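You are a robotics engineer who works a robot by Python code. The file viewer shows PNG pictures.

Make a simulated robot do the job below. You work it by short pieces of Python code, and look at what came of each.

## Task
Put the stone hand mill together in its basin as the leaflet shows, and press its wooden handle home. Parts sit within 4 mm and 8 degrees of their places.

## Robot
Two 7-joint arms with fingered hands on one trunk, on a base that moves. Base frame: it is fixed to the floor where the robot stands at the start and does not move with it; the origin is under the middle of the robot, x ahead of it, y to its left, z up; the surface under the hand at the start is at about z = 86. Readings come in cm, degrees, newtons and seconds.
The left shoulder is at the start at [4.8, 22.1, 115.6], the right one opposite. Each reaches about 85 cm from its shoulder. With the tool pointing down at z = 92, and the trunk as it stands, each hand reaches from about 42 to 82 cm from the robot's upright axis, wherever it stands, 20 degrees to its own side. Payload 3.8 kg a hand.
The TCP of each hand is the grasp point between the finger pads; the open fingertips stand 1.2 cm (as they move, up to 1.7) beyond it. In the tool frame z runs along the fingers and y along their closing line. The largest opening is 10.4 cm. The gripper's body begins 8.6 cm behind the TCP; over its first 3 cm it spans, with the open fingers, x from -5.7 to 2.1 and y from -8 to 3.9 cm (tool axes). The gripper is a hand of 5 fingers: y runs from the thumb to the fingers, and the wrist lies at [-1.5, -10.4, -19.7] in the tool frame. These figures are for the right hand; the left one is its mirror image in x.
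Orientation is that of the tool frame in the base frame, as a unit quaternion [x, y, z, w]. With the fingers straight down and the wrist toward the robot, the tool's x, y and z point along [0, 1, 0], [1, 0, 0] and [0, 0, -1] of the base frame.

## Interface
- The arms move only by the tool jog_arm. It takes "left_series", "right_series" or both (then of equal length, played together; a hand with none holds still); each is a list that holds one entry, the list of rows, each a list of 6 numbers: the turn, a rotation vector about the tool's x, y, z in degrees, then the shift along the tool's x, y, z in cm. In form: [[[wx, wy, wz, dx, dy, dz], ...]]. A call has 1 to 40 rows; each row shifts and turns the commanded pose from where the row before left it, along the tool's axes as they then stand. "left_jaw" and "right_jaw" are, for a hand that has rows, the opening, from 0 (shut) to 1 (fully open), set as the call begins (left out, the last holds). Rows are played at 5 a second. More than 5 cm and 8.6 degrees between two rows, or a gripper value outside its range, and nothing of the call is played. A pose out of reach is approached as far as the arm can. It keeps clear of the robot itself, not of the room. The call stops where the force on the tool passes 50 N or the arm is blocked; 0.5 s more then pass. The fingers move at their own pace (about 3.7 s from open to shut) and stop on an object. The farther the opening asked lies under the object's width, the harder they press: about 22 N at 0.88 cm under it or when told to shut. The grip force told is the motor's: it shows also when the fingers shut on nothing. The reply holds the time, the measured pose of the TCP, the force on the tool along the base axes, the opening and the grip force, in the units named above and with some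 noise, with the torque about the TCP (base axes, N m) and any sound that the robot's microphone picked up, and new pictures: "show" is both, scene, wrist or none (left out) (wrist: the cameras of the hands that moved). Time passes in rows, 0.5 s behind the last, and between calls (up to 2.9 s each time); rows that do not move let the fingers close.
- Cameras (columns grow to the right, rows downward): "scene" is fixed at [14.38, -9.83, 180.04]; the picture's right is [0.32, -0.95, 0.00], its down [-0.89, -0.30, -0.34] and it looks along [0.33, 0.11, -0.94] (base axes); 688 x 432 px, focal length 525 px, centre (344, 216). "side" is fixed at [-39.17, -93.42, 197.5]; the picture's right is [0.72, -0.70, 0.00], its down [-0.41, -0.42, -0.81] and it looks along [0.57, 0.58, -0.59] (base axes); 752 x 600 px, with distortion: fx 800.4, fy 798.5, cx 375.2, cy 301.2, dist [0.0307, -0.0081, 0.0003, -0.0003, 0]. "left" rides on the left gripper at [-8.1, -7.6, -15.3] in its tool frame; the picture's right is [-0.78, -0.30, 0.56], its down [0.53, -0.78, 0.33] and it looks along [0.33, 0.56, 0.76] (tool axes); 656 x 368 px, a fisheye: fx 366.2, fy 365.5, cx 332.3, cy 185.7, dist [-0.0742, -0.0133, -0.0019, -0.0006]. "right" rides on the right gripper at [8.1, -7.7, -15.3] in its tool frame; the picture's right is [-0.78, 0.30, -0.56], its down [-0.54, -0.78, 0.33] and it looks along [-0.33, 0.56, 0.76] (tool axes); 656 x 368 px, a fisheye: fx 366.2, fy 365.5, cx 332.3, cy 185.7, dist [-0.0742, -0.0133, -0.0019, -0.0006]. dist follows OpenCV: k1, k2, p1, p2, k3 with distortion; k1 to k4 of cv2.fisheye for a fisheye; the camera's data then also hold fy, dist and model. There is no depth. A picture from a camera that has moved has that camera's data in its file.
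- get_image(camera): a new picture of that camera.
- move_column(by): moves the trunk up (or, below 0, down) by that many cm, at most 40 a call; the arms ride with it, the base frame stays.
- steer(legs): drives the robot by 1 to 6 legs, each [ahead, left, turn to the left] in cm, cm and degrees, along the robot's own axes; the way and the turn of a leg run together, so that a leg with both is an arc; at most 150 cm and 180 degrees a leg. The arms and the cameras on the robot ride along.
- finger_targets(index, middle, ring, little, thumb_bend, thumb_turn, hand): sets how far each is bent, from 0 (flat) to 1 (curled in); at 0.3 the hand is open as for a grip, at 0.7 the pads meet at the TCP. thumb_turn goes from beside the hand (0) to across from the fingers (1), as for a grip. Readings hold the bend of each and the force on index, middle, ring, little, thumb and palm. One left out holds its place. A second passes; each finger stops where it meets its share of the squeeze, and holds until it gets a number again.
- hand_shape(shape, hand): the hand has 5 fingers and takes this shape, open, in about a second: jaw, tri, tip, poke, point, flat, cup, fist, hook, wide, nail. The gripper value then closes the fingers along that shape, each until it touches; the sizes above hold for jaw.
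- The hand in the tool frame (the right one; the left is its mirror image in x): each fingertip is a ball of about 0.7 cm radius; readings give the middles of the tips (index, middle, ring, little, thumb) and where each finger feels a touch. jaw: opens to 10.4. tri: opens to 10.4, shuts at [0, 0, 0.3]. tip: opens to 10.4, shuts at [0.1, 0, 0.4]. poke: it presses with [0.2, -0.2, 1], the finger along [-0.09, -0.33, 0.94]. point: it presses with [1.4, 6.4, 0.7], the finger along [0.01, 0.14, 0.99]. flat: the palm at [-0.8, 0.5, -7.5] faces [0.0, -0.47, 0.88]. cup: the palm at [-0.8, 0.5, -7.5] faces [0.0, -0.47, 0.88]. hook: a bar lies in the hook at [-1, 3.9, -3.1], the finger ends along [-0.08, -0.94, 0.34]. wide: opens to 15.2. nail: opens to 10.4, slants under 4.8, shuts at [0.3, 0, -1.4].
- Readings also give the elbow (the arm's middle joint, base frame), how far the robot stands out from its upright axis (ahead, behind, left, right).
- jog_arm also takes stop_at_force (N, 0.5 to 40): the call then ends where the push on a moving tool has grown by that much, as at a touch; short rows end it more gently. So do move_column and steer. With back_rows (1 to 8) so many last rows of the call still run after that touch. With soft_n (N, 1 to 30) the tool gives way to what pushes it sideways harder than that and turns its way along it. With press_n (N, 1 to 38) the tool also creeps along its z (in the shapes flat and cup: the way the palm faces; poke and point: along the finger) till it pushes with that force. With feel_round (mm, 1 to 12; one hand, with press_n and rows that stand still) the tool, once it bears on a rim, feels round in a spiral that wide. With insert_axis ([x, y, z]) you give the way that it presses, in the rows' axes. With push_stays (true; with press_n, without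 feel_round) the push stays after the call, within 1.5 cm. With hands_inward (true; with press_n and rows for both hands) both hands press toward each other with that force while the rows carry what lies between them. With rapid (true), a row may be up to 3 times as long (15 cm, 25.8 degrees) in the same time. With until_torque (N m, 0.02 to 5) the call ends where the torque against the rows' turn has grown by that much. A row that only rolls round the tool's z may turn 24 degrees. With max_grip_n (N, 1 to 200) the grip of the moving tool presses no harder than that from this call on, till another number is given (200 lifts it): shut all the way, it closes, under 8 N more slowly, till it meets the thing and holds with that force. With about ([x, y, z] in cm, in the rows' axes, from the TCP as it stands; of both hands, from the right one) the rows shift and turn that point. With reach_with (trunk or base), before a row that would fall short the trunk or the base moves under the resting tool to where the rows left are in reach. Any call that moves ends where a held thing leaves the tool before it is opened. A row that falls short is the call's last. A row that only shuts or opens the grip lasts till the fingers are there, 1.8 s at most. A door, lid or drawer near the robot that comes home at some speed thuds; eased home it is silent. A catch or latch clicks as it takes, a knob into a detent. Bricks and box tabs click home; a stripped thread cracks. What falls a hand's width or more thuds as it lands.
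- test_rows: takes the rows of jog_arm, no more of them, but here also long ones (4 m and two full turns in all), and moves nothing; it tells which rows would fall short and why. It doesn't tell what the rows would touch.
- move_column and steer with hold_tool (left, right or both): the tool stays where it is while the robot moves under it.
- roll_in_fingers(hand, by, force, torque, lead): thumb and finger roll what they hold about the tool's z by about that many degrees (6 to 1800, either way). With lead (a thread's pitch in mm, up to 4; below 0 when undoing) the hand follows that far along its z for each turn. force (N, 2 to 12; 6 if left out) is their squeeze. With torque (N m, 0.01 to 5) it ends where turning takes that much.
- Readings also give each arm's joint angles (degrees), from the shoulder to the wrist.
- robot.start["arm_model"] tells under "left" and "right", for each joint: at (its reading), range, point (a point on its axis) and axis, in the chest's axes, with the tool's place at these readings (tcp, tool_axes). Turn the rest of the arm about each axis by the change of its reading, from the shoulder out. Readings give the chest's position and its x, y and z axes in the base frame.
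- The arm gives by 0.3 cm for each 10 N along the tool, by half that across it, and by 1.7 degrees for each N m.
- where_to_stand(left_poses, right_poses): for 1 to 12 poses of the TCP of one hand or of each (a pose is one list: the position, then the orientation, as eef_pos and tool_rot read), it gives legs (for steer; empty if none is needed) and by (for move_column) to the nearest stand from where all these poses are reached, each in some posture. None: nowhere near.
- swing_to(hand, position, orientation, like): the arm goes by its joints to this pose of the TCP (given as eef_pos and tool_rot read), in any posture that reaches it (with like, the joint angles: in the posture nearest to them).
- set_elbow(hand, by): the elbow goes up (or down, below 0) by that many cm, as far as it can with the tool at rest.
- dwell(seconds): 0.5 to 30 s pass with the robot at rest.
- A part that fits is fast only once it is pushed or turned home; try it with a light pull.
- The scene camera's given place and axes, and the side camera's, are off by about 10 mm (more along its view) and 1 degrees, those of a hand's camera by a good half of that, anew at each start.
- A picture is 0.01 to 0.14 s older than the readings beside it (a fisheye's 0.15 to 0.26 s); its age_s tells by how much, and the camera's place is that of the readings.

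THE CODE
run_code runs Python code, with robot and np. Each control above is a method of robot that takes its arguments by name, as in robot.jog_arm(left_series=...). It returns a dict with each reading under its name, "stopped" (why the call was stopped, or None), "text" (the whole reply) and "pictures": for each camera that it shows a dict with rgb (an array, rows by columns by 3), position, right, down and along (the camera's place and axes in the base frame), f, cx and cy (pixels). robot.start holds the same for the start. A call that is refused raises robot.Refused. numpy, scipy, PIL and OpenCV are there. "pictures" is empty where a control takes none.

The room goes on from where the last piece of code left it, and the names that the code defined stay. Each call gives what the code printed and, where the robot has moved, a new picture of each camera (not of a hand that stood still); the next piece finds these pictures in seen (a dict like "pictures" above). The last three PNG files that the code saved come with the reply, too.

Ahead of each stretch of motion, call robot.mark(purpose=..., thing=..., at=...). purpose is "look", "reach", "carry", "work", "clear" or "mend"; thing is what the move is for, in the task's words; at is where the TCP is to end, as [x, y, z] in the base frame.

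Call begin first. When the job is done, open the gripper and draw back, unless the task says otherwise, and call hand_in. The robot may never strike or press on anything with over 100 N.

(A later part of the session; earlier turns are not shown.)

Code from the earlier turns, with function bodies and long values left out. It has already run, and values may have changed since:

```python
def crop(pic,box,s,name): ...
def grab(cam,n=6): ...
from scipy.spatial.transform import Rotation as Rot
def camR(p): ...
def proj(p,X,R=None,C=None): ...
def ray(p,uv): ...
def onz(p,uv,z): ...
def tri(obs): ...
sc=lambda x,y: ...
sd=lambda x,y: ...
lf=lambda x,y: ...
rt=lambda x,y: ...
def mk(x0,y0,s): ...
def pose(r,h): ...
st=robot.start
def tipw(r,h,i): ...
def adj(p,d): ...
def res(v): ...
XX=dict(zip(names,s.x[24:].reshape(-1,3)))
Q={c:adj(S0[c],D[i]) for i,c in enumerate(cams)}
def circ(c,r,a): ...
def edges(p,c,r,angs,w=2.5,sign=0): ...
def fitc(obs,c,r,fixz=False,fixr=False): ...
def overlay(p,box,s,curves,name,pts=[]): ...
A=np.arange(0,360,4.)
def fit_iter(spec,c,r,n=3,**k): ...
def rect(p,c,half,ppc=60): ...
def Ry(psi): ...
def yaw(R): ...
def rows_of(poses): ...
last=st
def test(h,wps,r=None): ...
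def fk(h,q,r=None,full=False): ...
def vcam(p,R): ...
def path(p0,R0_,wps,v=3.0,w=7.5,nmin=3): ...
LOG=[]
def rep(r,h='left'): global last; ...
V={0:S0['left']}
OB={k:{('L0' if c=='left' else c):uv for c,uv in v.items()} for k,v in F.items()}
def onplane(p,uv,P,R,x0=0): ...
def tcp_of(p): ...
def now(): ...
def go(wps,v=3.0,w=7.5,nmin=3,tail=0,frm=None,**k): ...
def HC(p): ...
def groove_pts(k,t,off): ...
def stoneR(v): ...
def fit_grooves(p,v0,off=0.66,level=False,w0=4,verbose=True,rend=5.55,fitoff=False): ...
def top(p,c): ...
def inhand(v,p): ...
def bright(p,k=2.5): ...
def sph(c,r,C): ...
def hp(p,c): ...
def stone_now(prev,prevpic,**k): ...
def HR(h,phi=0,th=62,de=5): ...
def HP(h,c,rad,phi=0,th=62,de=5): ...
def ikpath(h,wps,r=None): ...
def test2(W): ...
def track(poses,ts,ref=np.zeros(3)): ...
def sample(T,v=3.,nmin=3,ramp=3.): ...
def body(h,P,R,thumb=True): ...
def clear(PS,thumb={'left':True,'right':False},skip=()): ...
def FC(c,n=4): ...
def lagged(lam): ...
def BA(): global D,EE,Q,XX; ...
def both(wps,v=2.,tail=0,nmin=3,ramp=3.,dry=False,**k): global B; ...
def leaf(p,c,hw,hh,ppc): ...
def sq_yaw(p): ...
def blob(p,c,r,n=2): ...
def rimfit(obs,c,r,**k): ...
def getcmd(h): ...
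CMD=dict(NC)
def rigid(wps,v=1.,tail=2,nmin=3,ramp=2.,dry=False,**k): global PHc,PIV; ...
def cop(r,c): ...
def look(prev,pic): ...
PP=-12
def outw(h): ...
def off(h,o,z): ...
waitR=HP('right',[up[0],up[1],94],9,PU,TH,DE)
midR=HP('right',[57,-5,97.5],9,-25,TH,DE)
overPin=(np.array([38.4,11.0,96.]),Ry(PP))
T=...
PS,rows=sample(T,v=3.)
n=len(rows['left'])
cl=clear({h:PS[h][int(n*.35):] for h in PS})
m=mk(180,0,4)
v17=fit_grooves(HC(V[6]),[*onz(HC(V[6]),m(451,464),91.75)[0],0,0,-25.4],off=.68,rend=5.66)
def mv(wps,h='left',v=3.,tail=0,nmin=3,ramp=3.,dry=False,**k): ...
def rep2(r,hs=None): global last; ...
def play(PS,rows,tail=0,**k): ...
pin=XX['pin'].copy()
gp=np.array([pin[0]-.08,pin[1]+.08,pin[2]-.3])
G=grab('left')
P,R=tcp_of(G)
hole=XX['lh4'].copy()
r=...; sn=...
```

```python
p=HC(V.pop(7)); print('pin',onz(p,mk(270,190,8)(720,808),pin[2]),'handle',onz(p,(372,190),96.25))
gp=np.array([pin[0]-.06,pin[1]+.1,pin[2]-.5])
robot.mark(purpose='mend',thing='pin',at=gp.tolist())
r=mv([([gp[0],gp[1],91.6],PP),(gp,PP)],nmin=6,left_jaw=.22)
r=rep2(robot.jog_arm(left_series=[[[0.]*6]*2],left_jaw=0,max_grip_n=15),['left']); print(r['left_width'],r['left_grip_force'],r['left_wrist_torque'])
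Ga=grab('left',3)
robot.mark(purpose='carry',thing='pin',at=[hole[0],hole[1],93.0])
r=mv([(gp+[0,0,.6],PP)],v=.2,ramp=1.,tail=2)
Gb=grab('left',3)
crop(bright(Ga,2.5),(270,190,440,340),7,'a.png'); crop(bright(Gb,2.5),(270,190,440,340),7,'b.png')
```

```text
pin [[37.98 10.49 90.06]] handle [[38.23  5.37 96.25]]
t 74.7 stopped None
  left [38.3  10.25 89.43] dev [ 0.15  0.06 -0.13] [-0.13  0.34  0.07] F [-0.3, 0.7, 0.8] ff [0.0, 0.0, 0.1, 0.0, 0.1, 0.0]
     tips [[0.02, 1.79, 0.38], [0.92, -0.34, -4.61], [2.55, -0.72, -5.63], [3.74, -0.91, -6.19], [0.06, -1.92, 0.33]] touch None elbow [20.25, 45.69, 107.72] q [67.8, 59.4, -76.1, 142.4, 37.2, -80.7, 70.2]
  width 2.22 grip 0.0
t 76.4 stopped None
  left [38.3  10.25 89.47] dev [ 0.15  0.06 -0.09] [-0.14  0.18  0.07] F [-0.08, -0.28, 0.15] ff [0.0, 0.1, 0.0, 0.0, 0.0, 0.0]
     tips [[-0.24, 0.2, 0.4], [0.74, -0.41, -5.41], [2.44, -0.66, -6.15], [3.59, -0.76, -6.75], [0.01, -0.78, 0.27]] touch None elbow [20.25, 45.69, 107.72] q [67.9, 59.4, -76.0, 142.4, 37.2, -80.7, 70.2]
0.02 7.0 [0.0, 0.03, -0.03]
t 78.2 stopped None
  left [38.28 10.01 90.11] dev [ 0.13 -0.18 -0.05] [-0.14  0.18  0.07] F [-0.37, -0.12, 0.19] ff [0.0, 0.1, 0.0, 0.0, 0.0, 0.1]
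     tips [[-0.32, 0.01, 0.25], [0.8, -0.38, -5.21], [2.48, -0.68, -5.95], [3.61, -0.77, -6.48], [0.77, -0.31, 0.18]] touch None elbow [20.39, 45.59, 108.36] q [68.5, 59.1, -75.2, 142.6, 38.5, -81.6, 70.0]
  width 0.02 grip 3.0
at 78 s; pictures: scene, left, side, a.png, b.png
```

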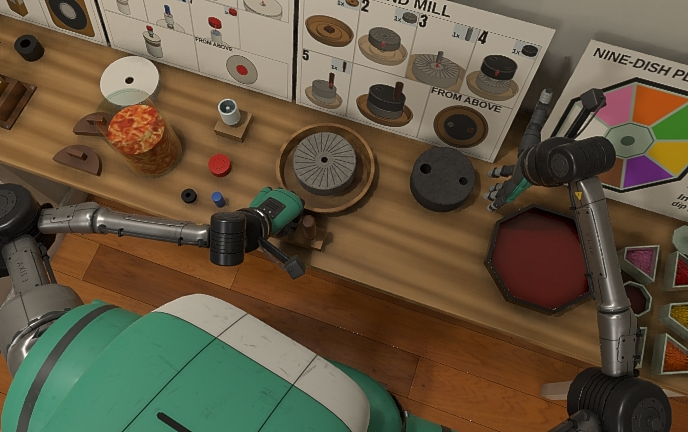

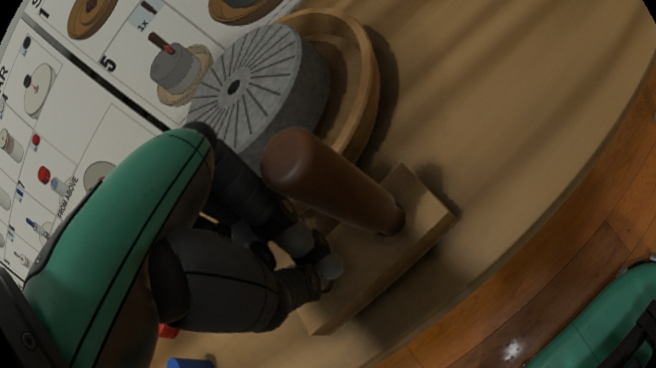

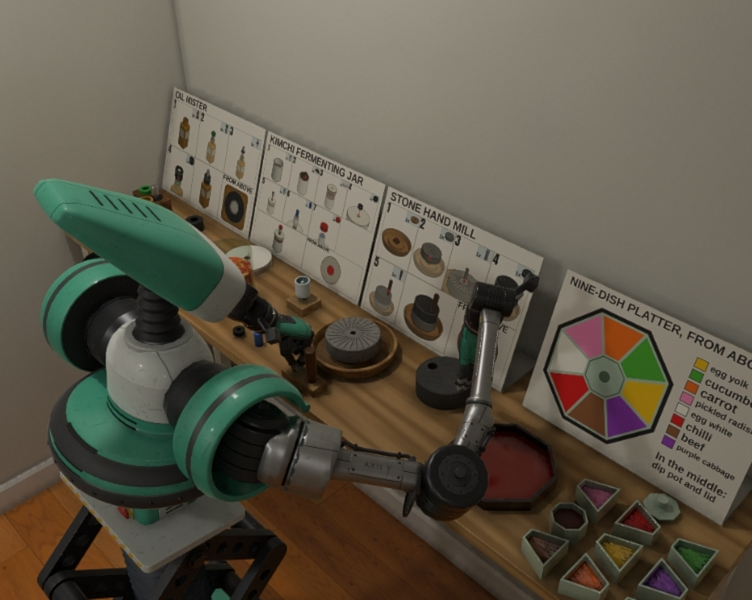

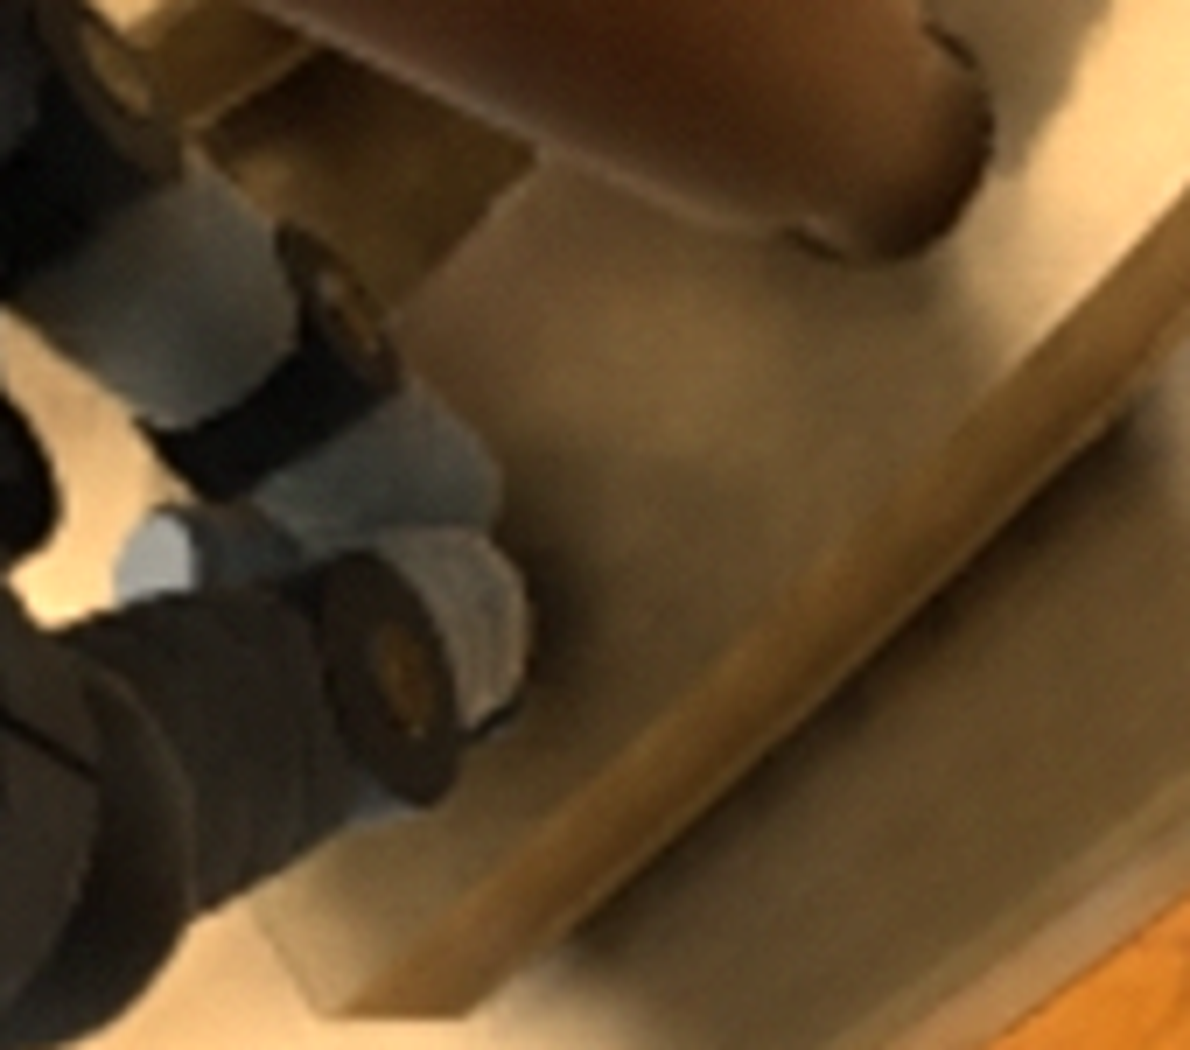

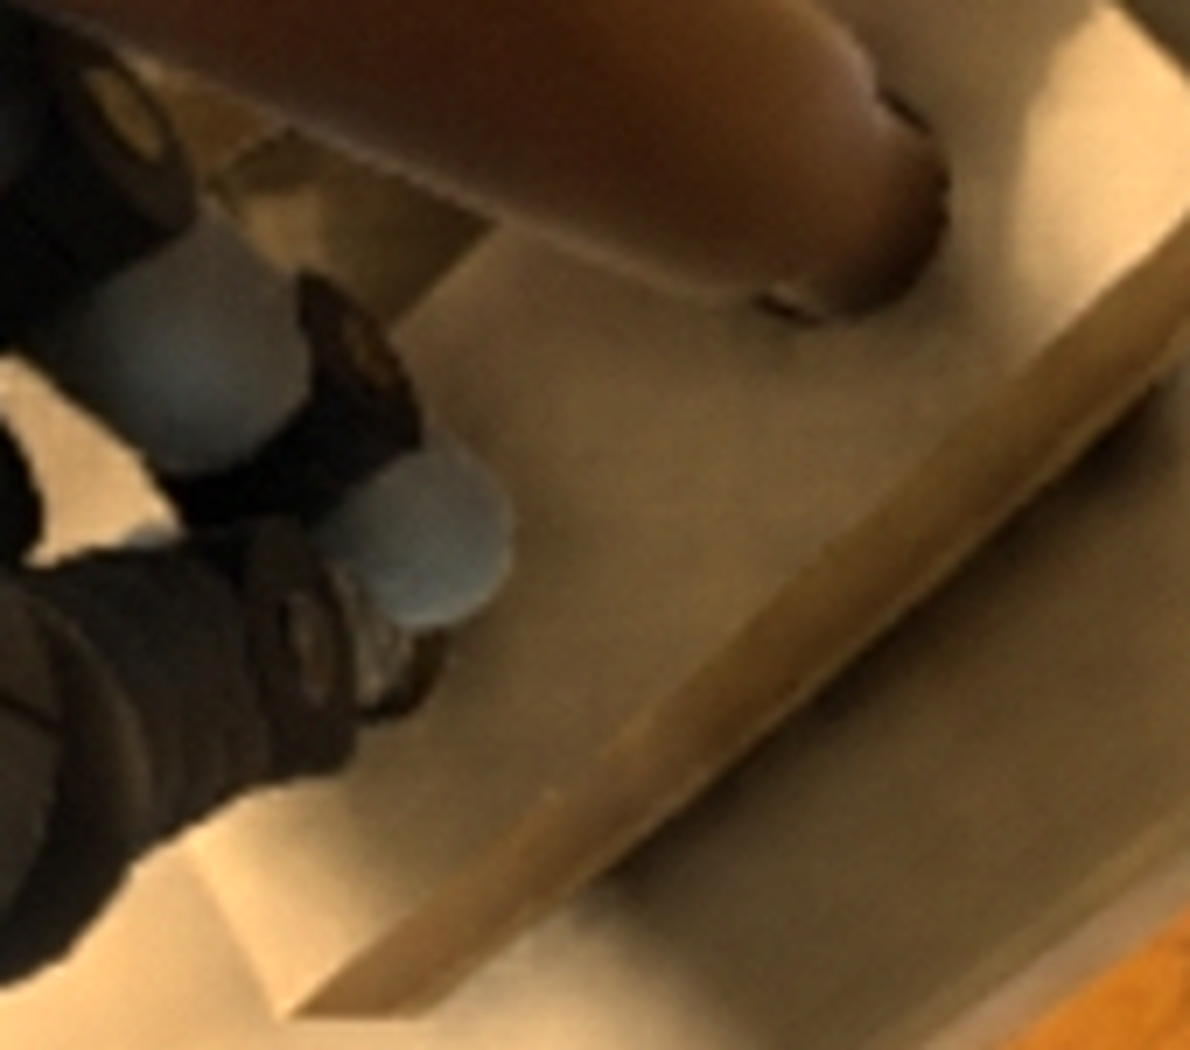

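```python
robot.mark(purpose='mend',thing='pin',at=[38.1,11.3,89.6])
c0=CMD['left'][0]
r=mv([(c0+[0,0,1.6],PP),([38.1,11.3,92.8],PP)],v=1.5)
r=rep2(robot.hand_shape(shape='tri',hand='left'),['left'])
Gc=grab('left'); sn=FC('scene'); sdn=FC('side')
crop(bright(Gc,2.),(200,60,520,368),4,'a.png'); crop(bright(sdn,1.8),(270,320,350,410),12,'b.png'); crop(bright(sn,1.8),(265,195,345,265),12,'c.png')
```

```text
t 79.6 stopped None
  left [38.52 11.15 92.64] dev [ 0.42 -0.15 -0.16] [-0.14  0.18  0.07] F [-0.3, 0.3, -0.3] ff [0.1, 0.1, 0.0, 0.1, 0.0, 0.1]
     tips [[-0.5, -0.11, 0.29], [0.74, -0.37, -5.27], [2.46, -0.62, -5.9], [3.73, -0.62, -6.58], [0.63, -0.24, 0.06]] touch None elbow [19.76, 46.2, 108.97] q [70.9, 61.5, -71.4, 143.9, 44.6, -82.4, 68.0]
  width 0.02 grip 3.3
t 80.5 stopped None
  left [38.51 11.15 92.63] dev [ 0.41 -0.15 -0.17] [-0.14  0.18  0.07] F [0.7, 0.2, 0.4] ff [0.0, 0.1, 0.0, 0.1, 0.1, 0.0]
     tips [[-1.02, 5.36, 0.38], [1.05, 5.49, 0.38], [2.51, -0.72, -5.57], [3.7, -0.8, -6.21], [0.19, -5.89, 0.24]] touch None elbow [19.76, 46.2, 108.97] q [70.9, 61.5, -71.4, 143.9, 44.6, -82.5, 68.0]
at 81 s; pictures: scene, left, side, a.png, b.png, c.png
```

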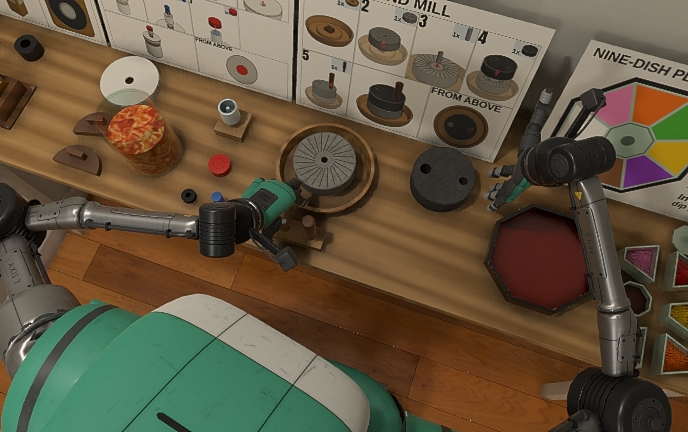

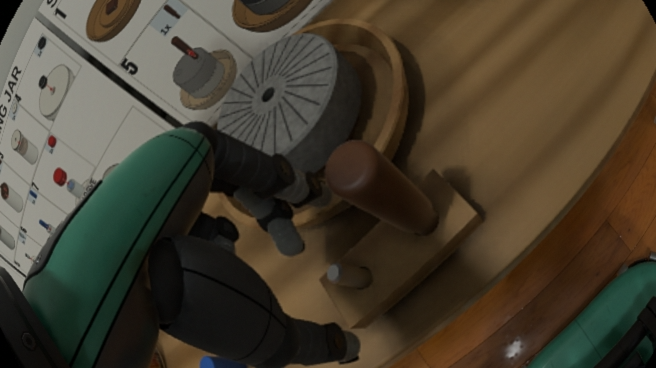

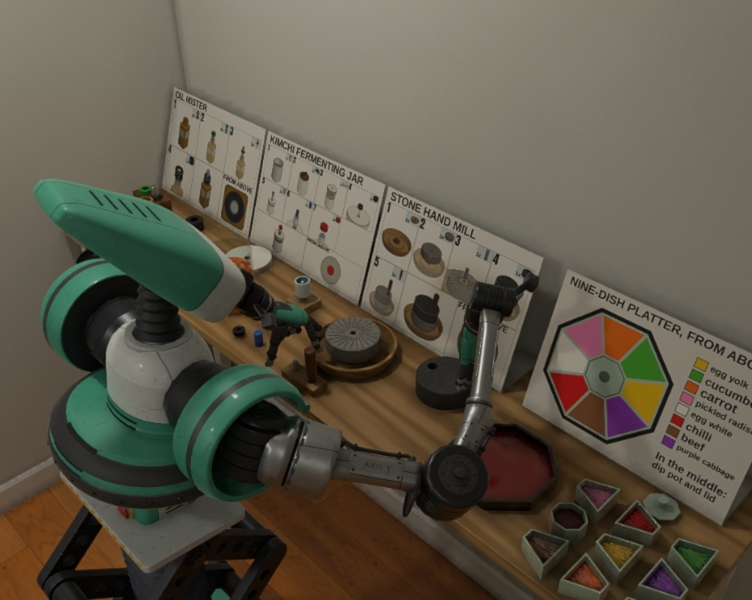

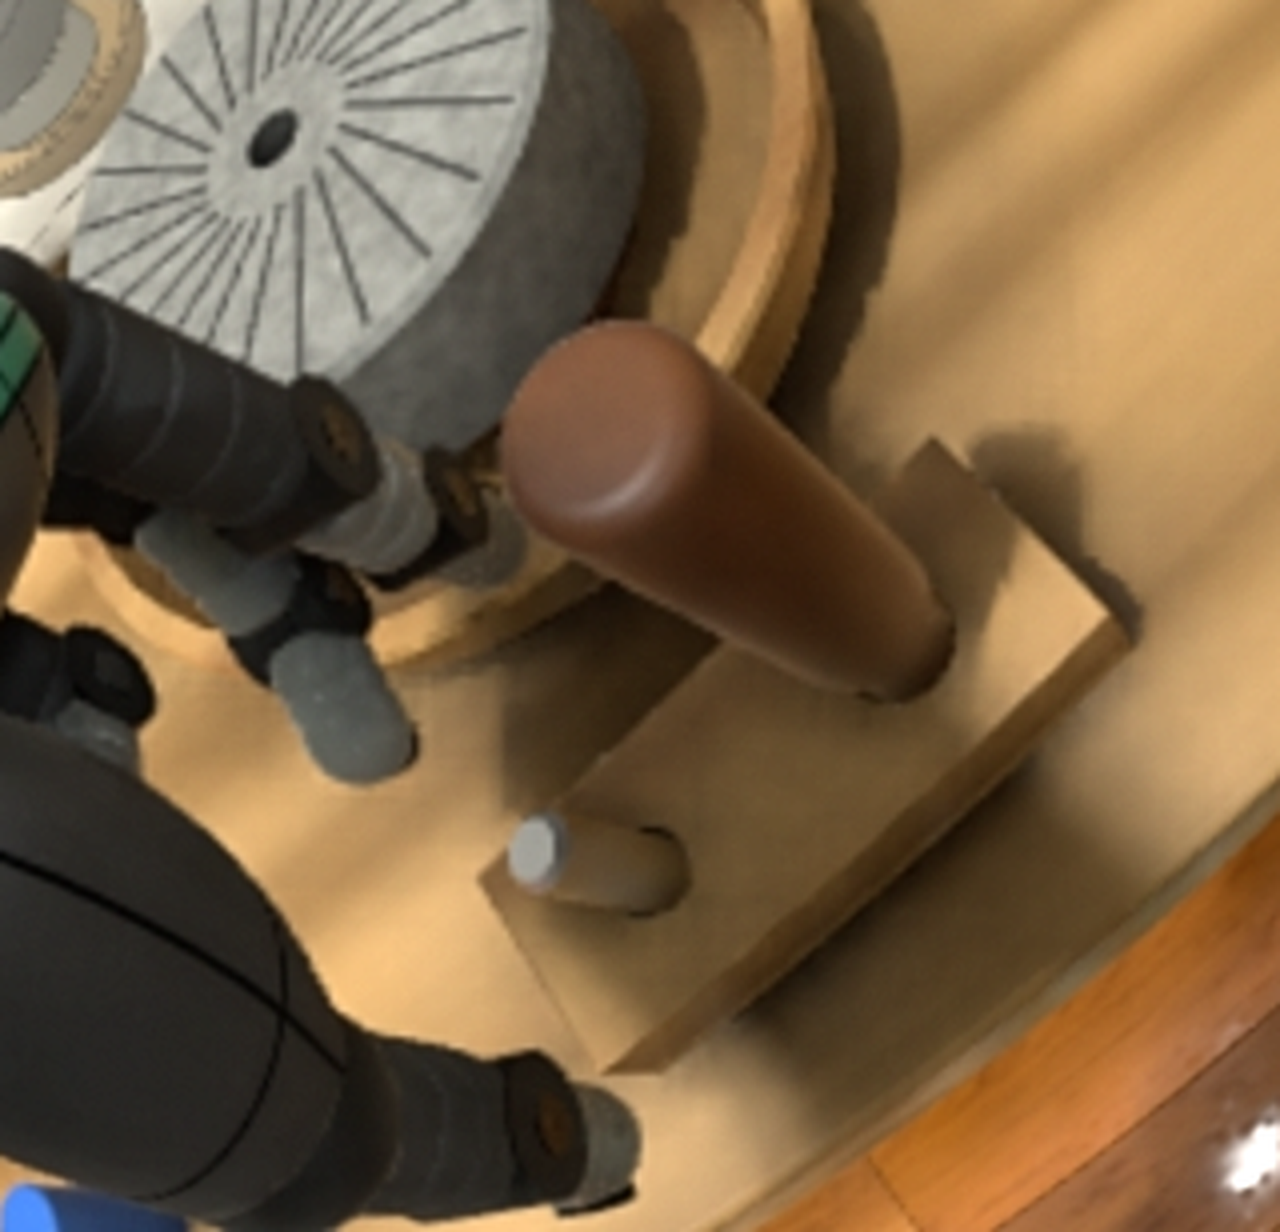

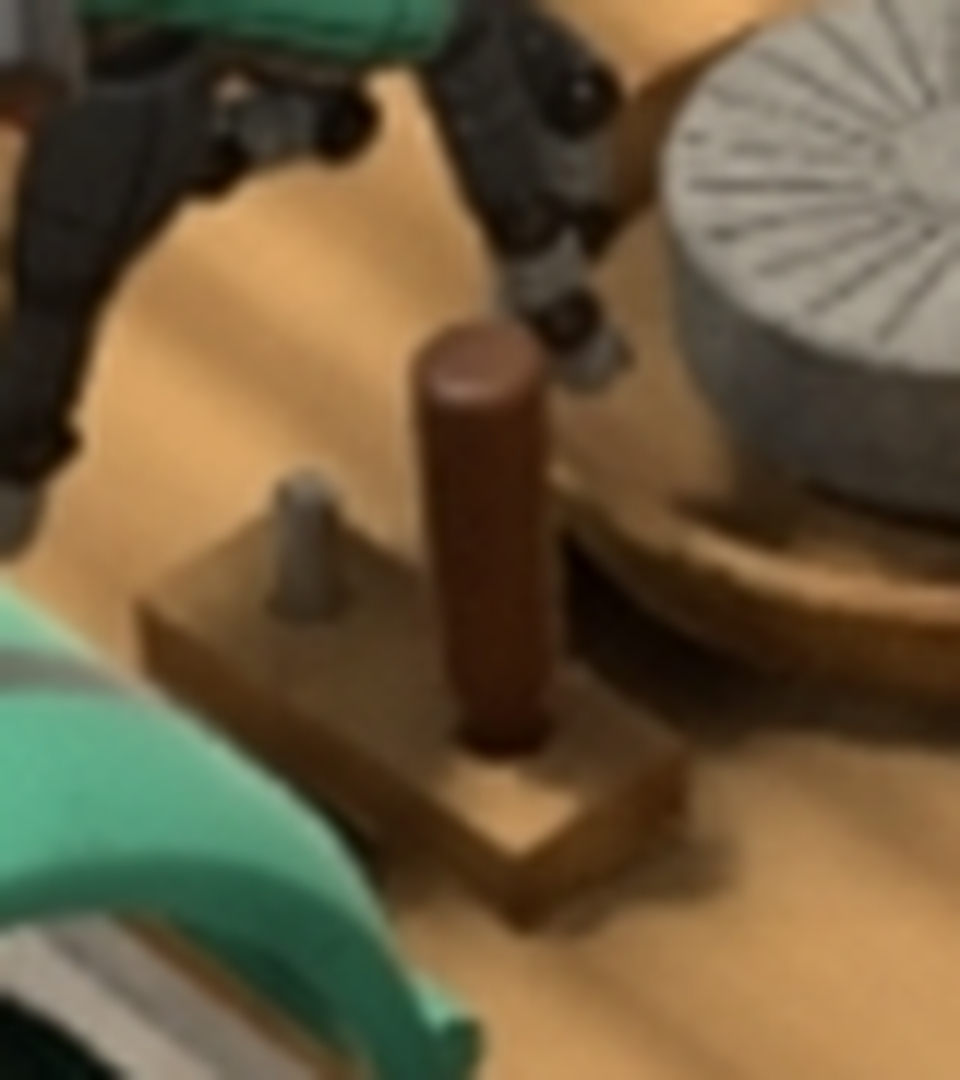

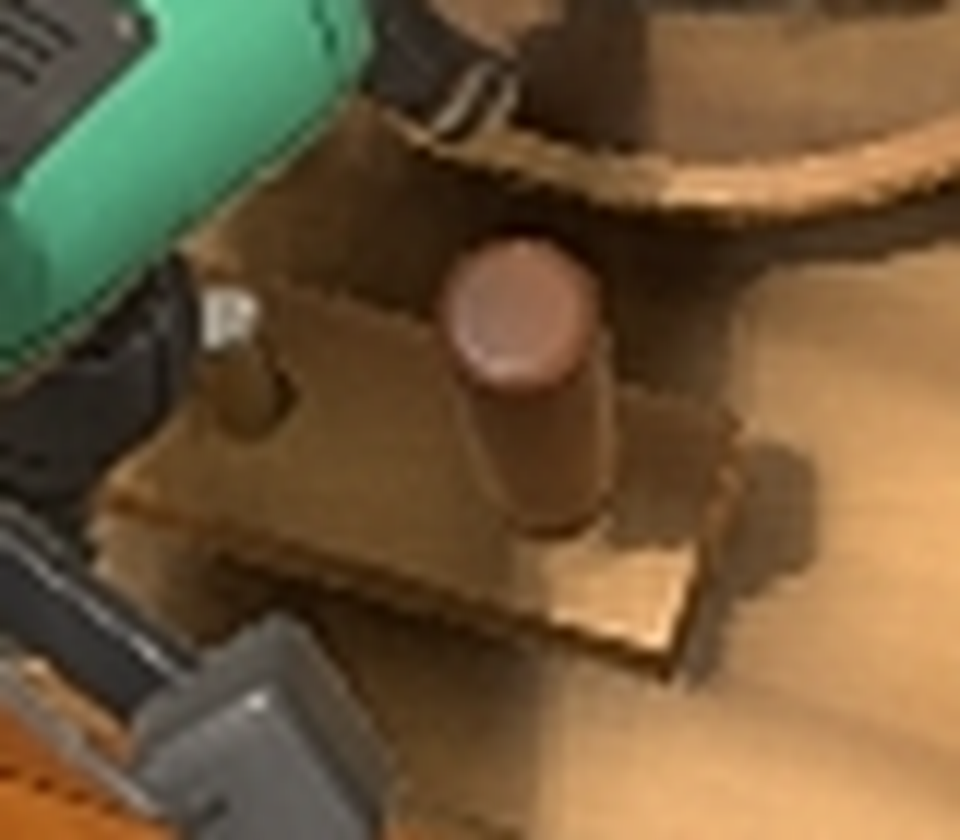

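```python
a_=mk(200,60,4); b_=mk(270,320,12); c_=mk(265,195,12); p=HC(Gc)
ptop=tri([(p,a_(534,851)),(sdn,b_(306,490)),(sn,c_(226,312))]); print(ptop)
pbase=tri([(p,a_(650,871)),(sdn,b_(308,598)),(sn,c_(250,400))]); print(pbase)
htop=tri([(p,a_(592,420)),(sdn,b_(480,357)),(sn,c_(518,306))]); print(htop)
print(tri([(p,a_(602,1072)),(sdn,b_(134,600)),(sn,c_(97,490))]),tri([(p,a_(1112,612)),(sdn,b_(514,858)),(sn,c_(668,655))]))
d=ptop[0]-pbase[0]; print(d,np.linalg.norm(d),np.degrees(np.arctan2(np.hypot(*d[:2]),d[2])))
print('hand cam only',onz(p,a_(534,851),ptop[0][2]),onz(p,a_(650,871),pbase[0][2]),tcp_of(Gc)[0])
print('stone',blob(sn,hole,.62))
```

```text
(array([39.08, 11.91, 89.95]), [array([-0.2, -0.8]), array([ 0.3, -0.1]), array([-0.5,  0.4])])
(array([38.44, 11.34, 88.17]), [array([-0.8,  0.6]), array([ 0.1, -0. ]), array([0.2, 0.1])])
(array([38.81,  6.43, 96.23]), [array([-1.7, -0.4]), array([0.1, 0.1]), array([-0. ,  0.3])])
(array([36.15, 13.2 , 88.54]), [array([ 3.8, -0.9]), array([ 0.4, -0.6]), array([-1.1, -0.1])]) (array([36.74,  3.81, 87.95]), [array([0.2, 0.2]), array([ 0.1, -0.1]), array([-0.1,  0. ])])
[0.64 0.57 1.78] 1.975058577863339 25.709488690009312
hand cam only [[39.03 11.92 89.95]] [[38.44 11.28 88.17]] [38.28 11.09 92.7 ]
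stone (array([52.59,  8.63, 91.8 ]), np.float64(0.6101723416281484))
at 81 s; pictures: none, as the robot has not moved
```

```python
r=rep2(robot.dwell(seconds=.5),['left'])
Gc=grab('left',8); sn=FC('scene',8); sdn=FC('side',8); p=HC(Gc)
def boxc(fl,fr,w=4.0,h=1.7):
    e=(fr-fl); n=np.cross([0,0,1],e); n*=w/np.linalg.norm(n); t=np.linspace(0,1,25)[:,None]; cs_=[fl,fr,fr+n,fl+n,fl]
    return [a+(b-a)*t-[0,0,z] for a,b in zip(cs_[:-1],cs_[1:]) for z in(0,h)]
fr=onz(sn,c_(668,655),87.7)[0]; fl=onz(sn,c_(97,490),87.7)[0]; print(fl,fr,np.linalg.norm(fl-fr))
overlay(bright(p,2.),(300,150,500,340),7,boxc(fl,fr),'a.png'); overlay(bright(sdn,2.2),(270,335,350,410),14,boxc(fl,fr),'b.png')
overlay(bright(Q['L6'],2.),(340,160,520,335),7,boxc(XX['holderFL'],XX['holderFR']),'c.png')
```

```text
t 81.0 stopped None
  left [38.51 11.15 92.64] dev [ 0.41 -0.15 -0.16] [-0.14  0.18  0.07] F [-0.11, 0.05, 0.35] ff [0.0, 0.1, 0.0, 0.0, 0.0, 0.0]
     tips [[-0.98, 5.92, 0.35], [0.91, 5.93, 0.45], [2.5, -0.7, -5.52], [3.7, -0.8, -6.21], [-0.01, -5.99, 0.11]] touch None elbow [19.76, 46.2, 108.97] q [70.9, 61.5, -71.4, 143.9, 44.6, -82.5, 68.0]
[36.41 13.22 87.7 ] [36.82  3.84 87.7 ] 9.387284222788146
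at 84 s; pictures: scene, left, side, a.png, b.png, c.png
```

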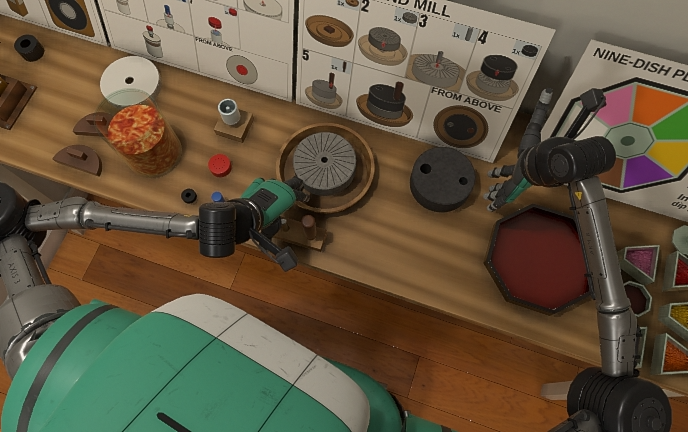

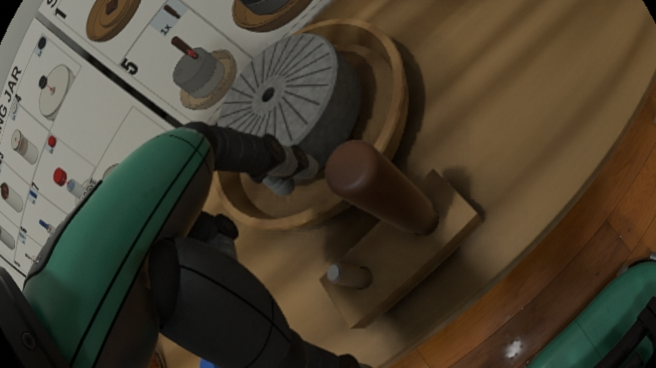

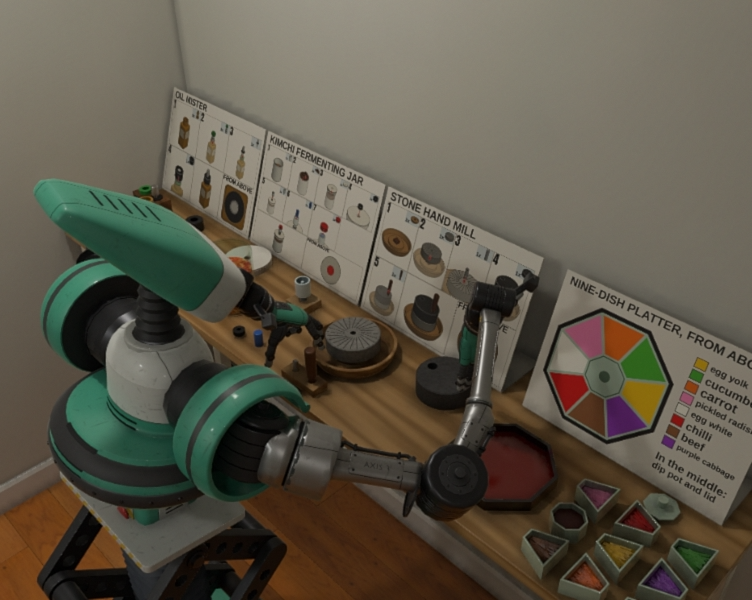

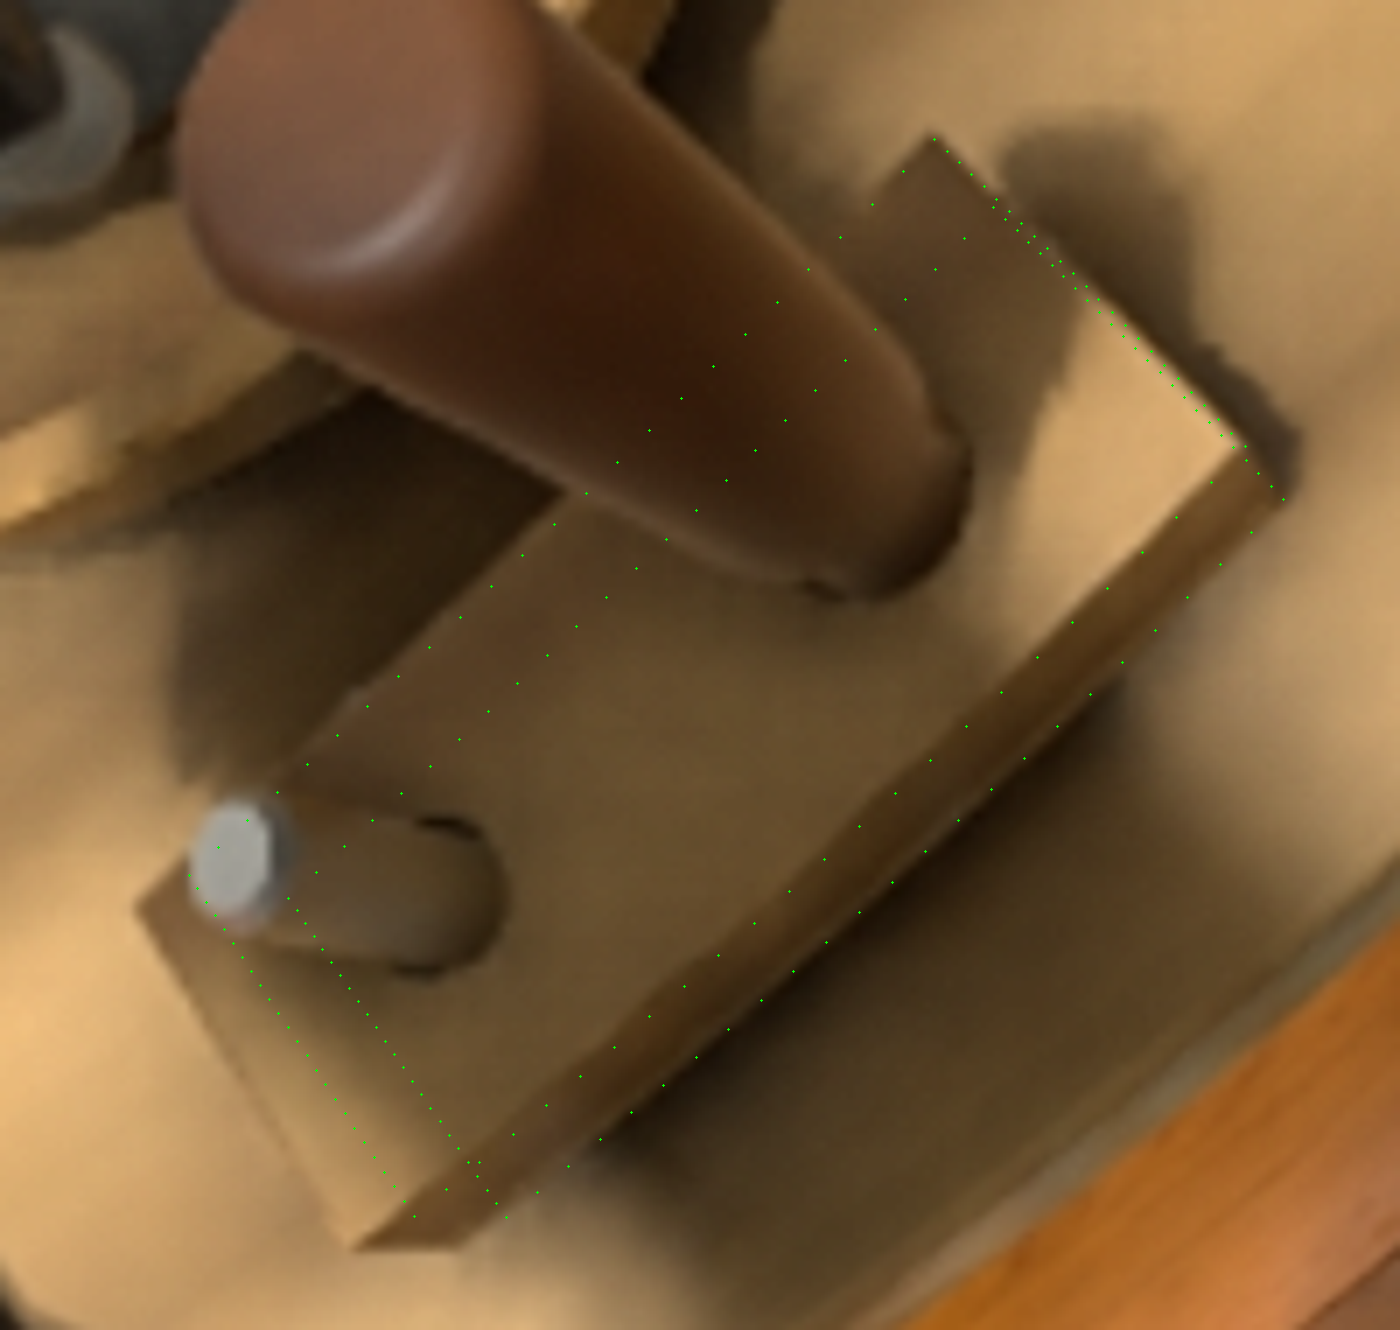

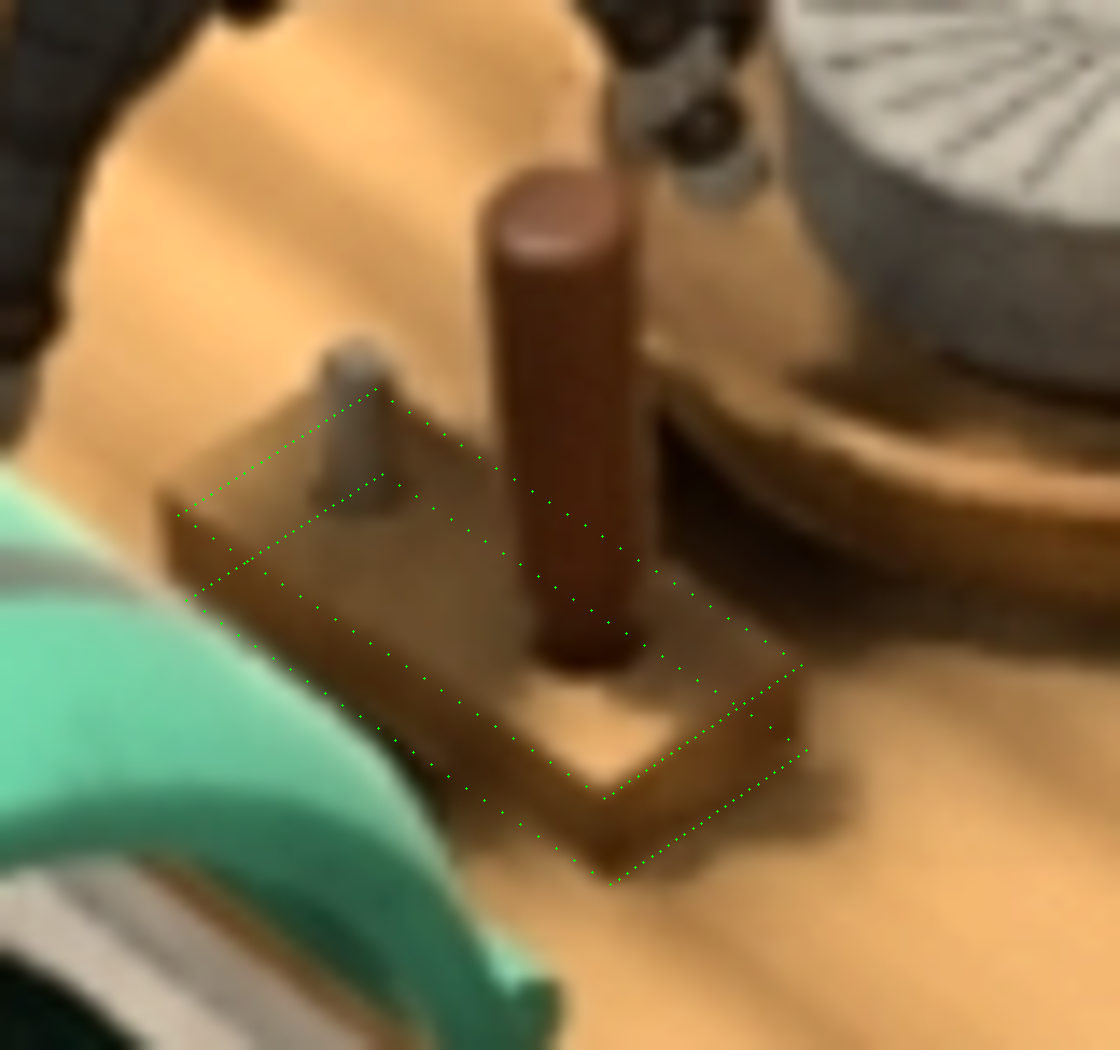

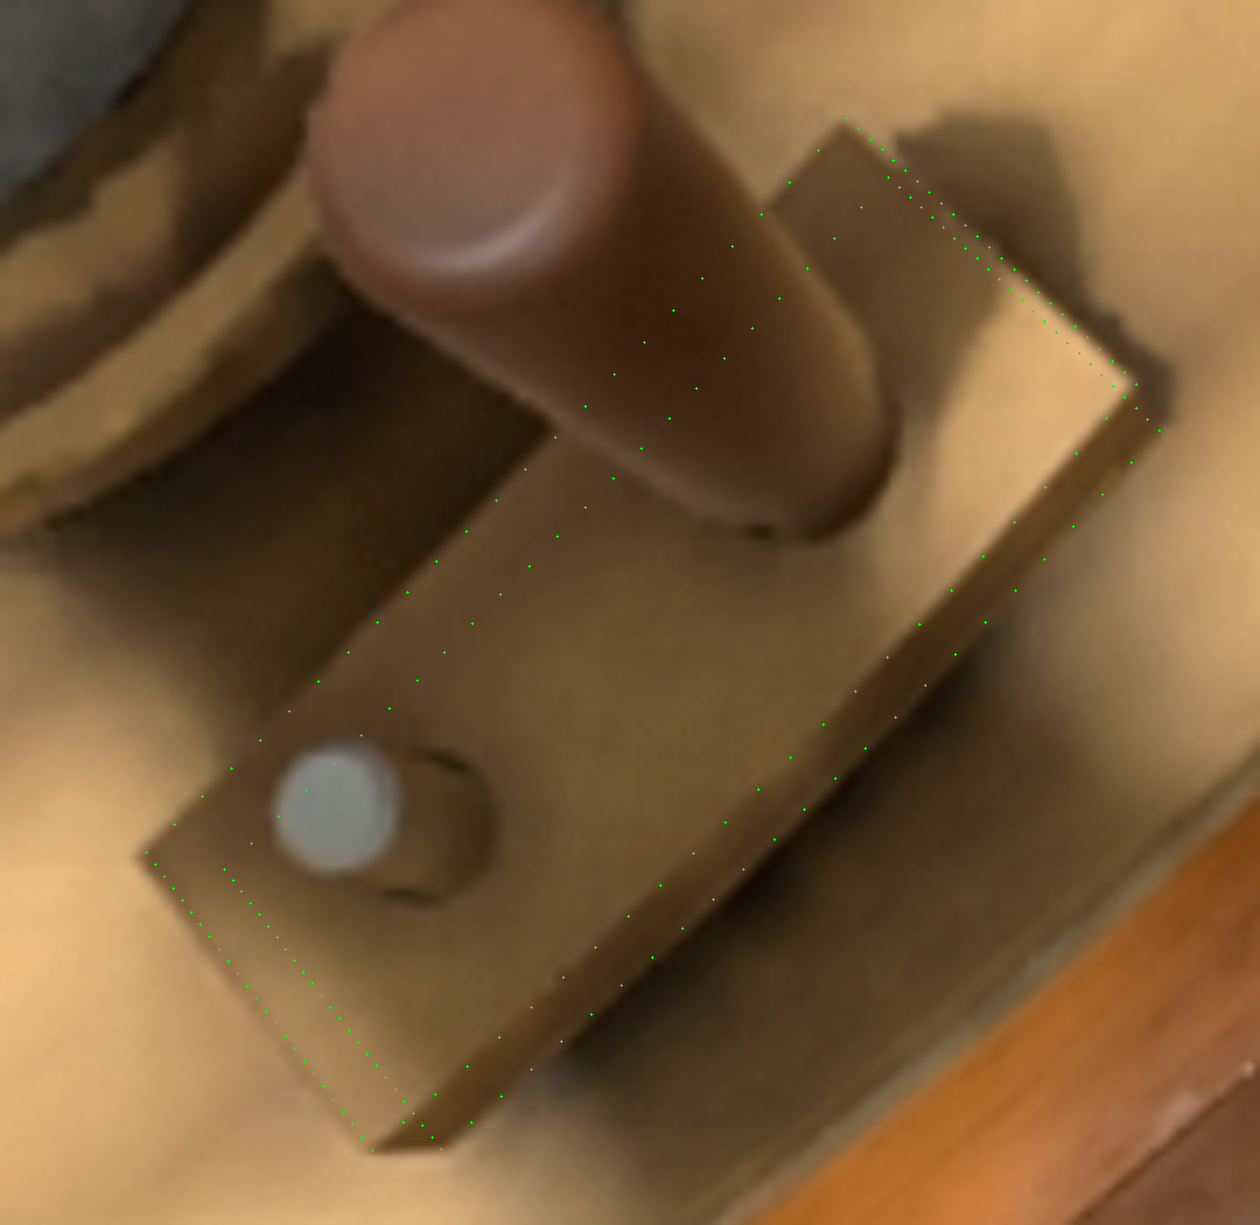

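```python
e=(fl-fr)/np.linalg.norm(fl-fr); hb=fr+7.5*e+2*np.cross(e,[0,0,1]); ptop=np.array([39.06,11.91,89.95]); ax=(ptop-hb)/np.linalg.norm(ptop-hb); print(hb,ax)
def lean(ax):
    k=np.cross([0,0,1.],ax); return Rot.from_rotvec(k/np.linalg.norm(k)*np.arcsin(np.linalg.norm(k)))
RP=lean(ax)*Ry(-22); gp=ptop-RP.apply([0,.15,-.45]); print(gp)
robot.mark(purpose='reach',thing='pin',at=gp.tolist())
r=mv([(gp+2.6*ax,RP),(gp,RP)],nmin=13,tail=2,left_jaw=.2)
G=grab('left'); P,R=tcp_of(G); sdn=FC('side')
cv=[np.array([P+R.apply([0,y,.35]) for y in np.arange(-2,2.01,.1)]),np.array([P+R.apply([0,.15,z]) for z in np.arange(-.45,2.2,.1)])]
overlay(bright(HC(G),2.2),(230,160,430,350),7,cv,'a.png'); overlay(bright(sdn,2.2),(270,335,350,410),12,cv,'b.png')
```

```text
[38.49 11.42 87.7 ] [0.24 0.21 0.95]
[38.82 11.88 89.54]
t 86.7 stopped None
  left [39.01 11.88 89.62] dev [0.19 0.   0.08] [-0.09 -0.04 -0.28] F [1.09, 0.54, 3.29] ff [0.0, 3.5, 0.0, 0.0, 0.1, 0.0]
     tips [[-0.91, 1.76, 0.4], [0.91, 1.77, 0.35], [2.5, -0.7, -5.52], [3.56, -0.79, -6.04], [0.02, -1.83, 0.28]] touch [None, [1.25, 1.43, 1.13], None, None, None] elbow [15.92, 48.43, 109.58] q [64.9, 69.7, -68.1, 132.3, 68.5, -59.1, 45.6]
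  width 2.07 grip 0.1
at 87 s; pictures: scene, left, side, a.png, b.png
```

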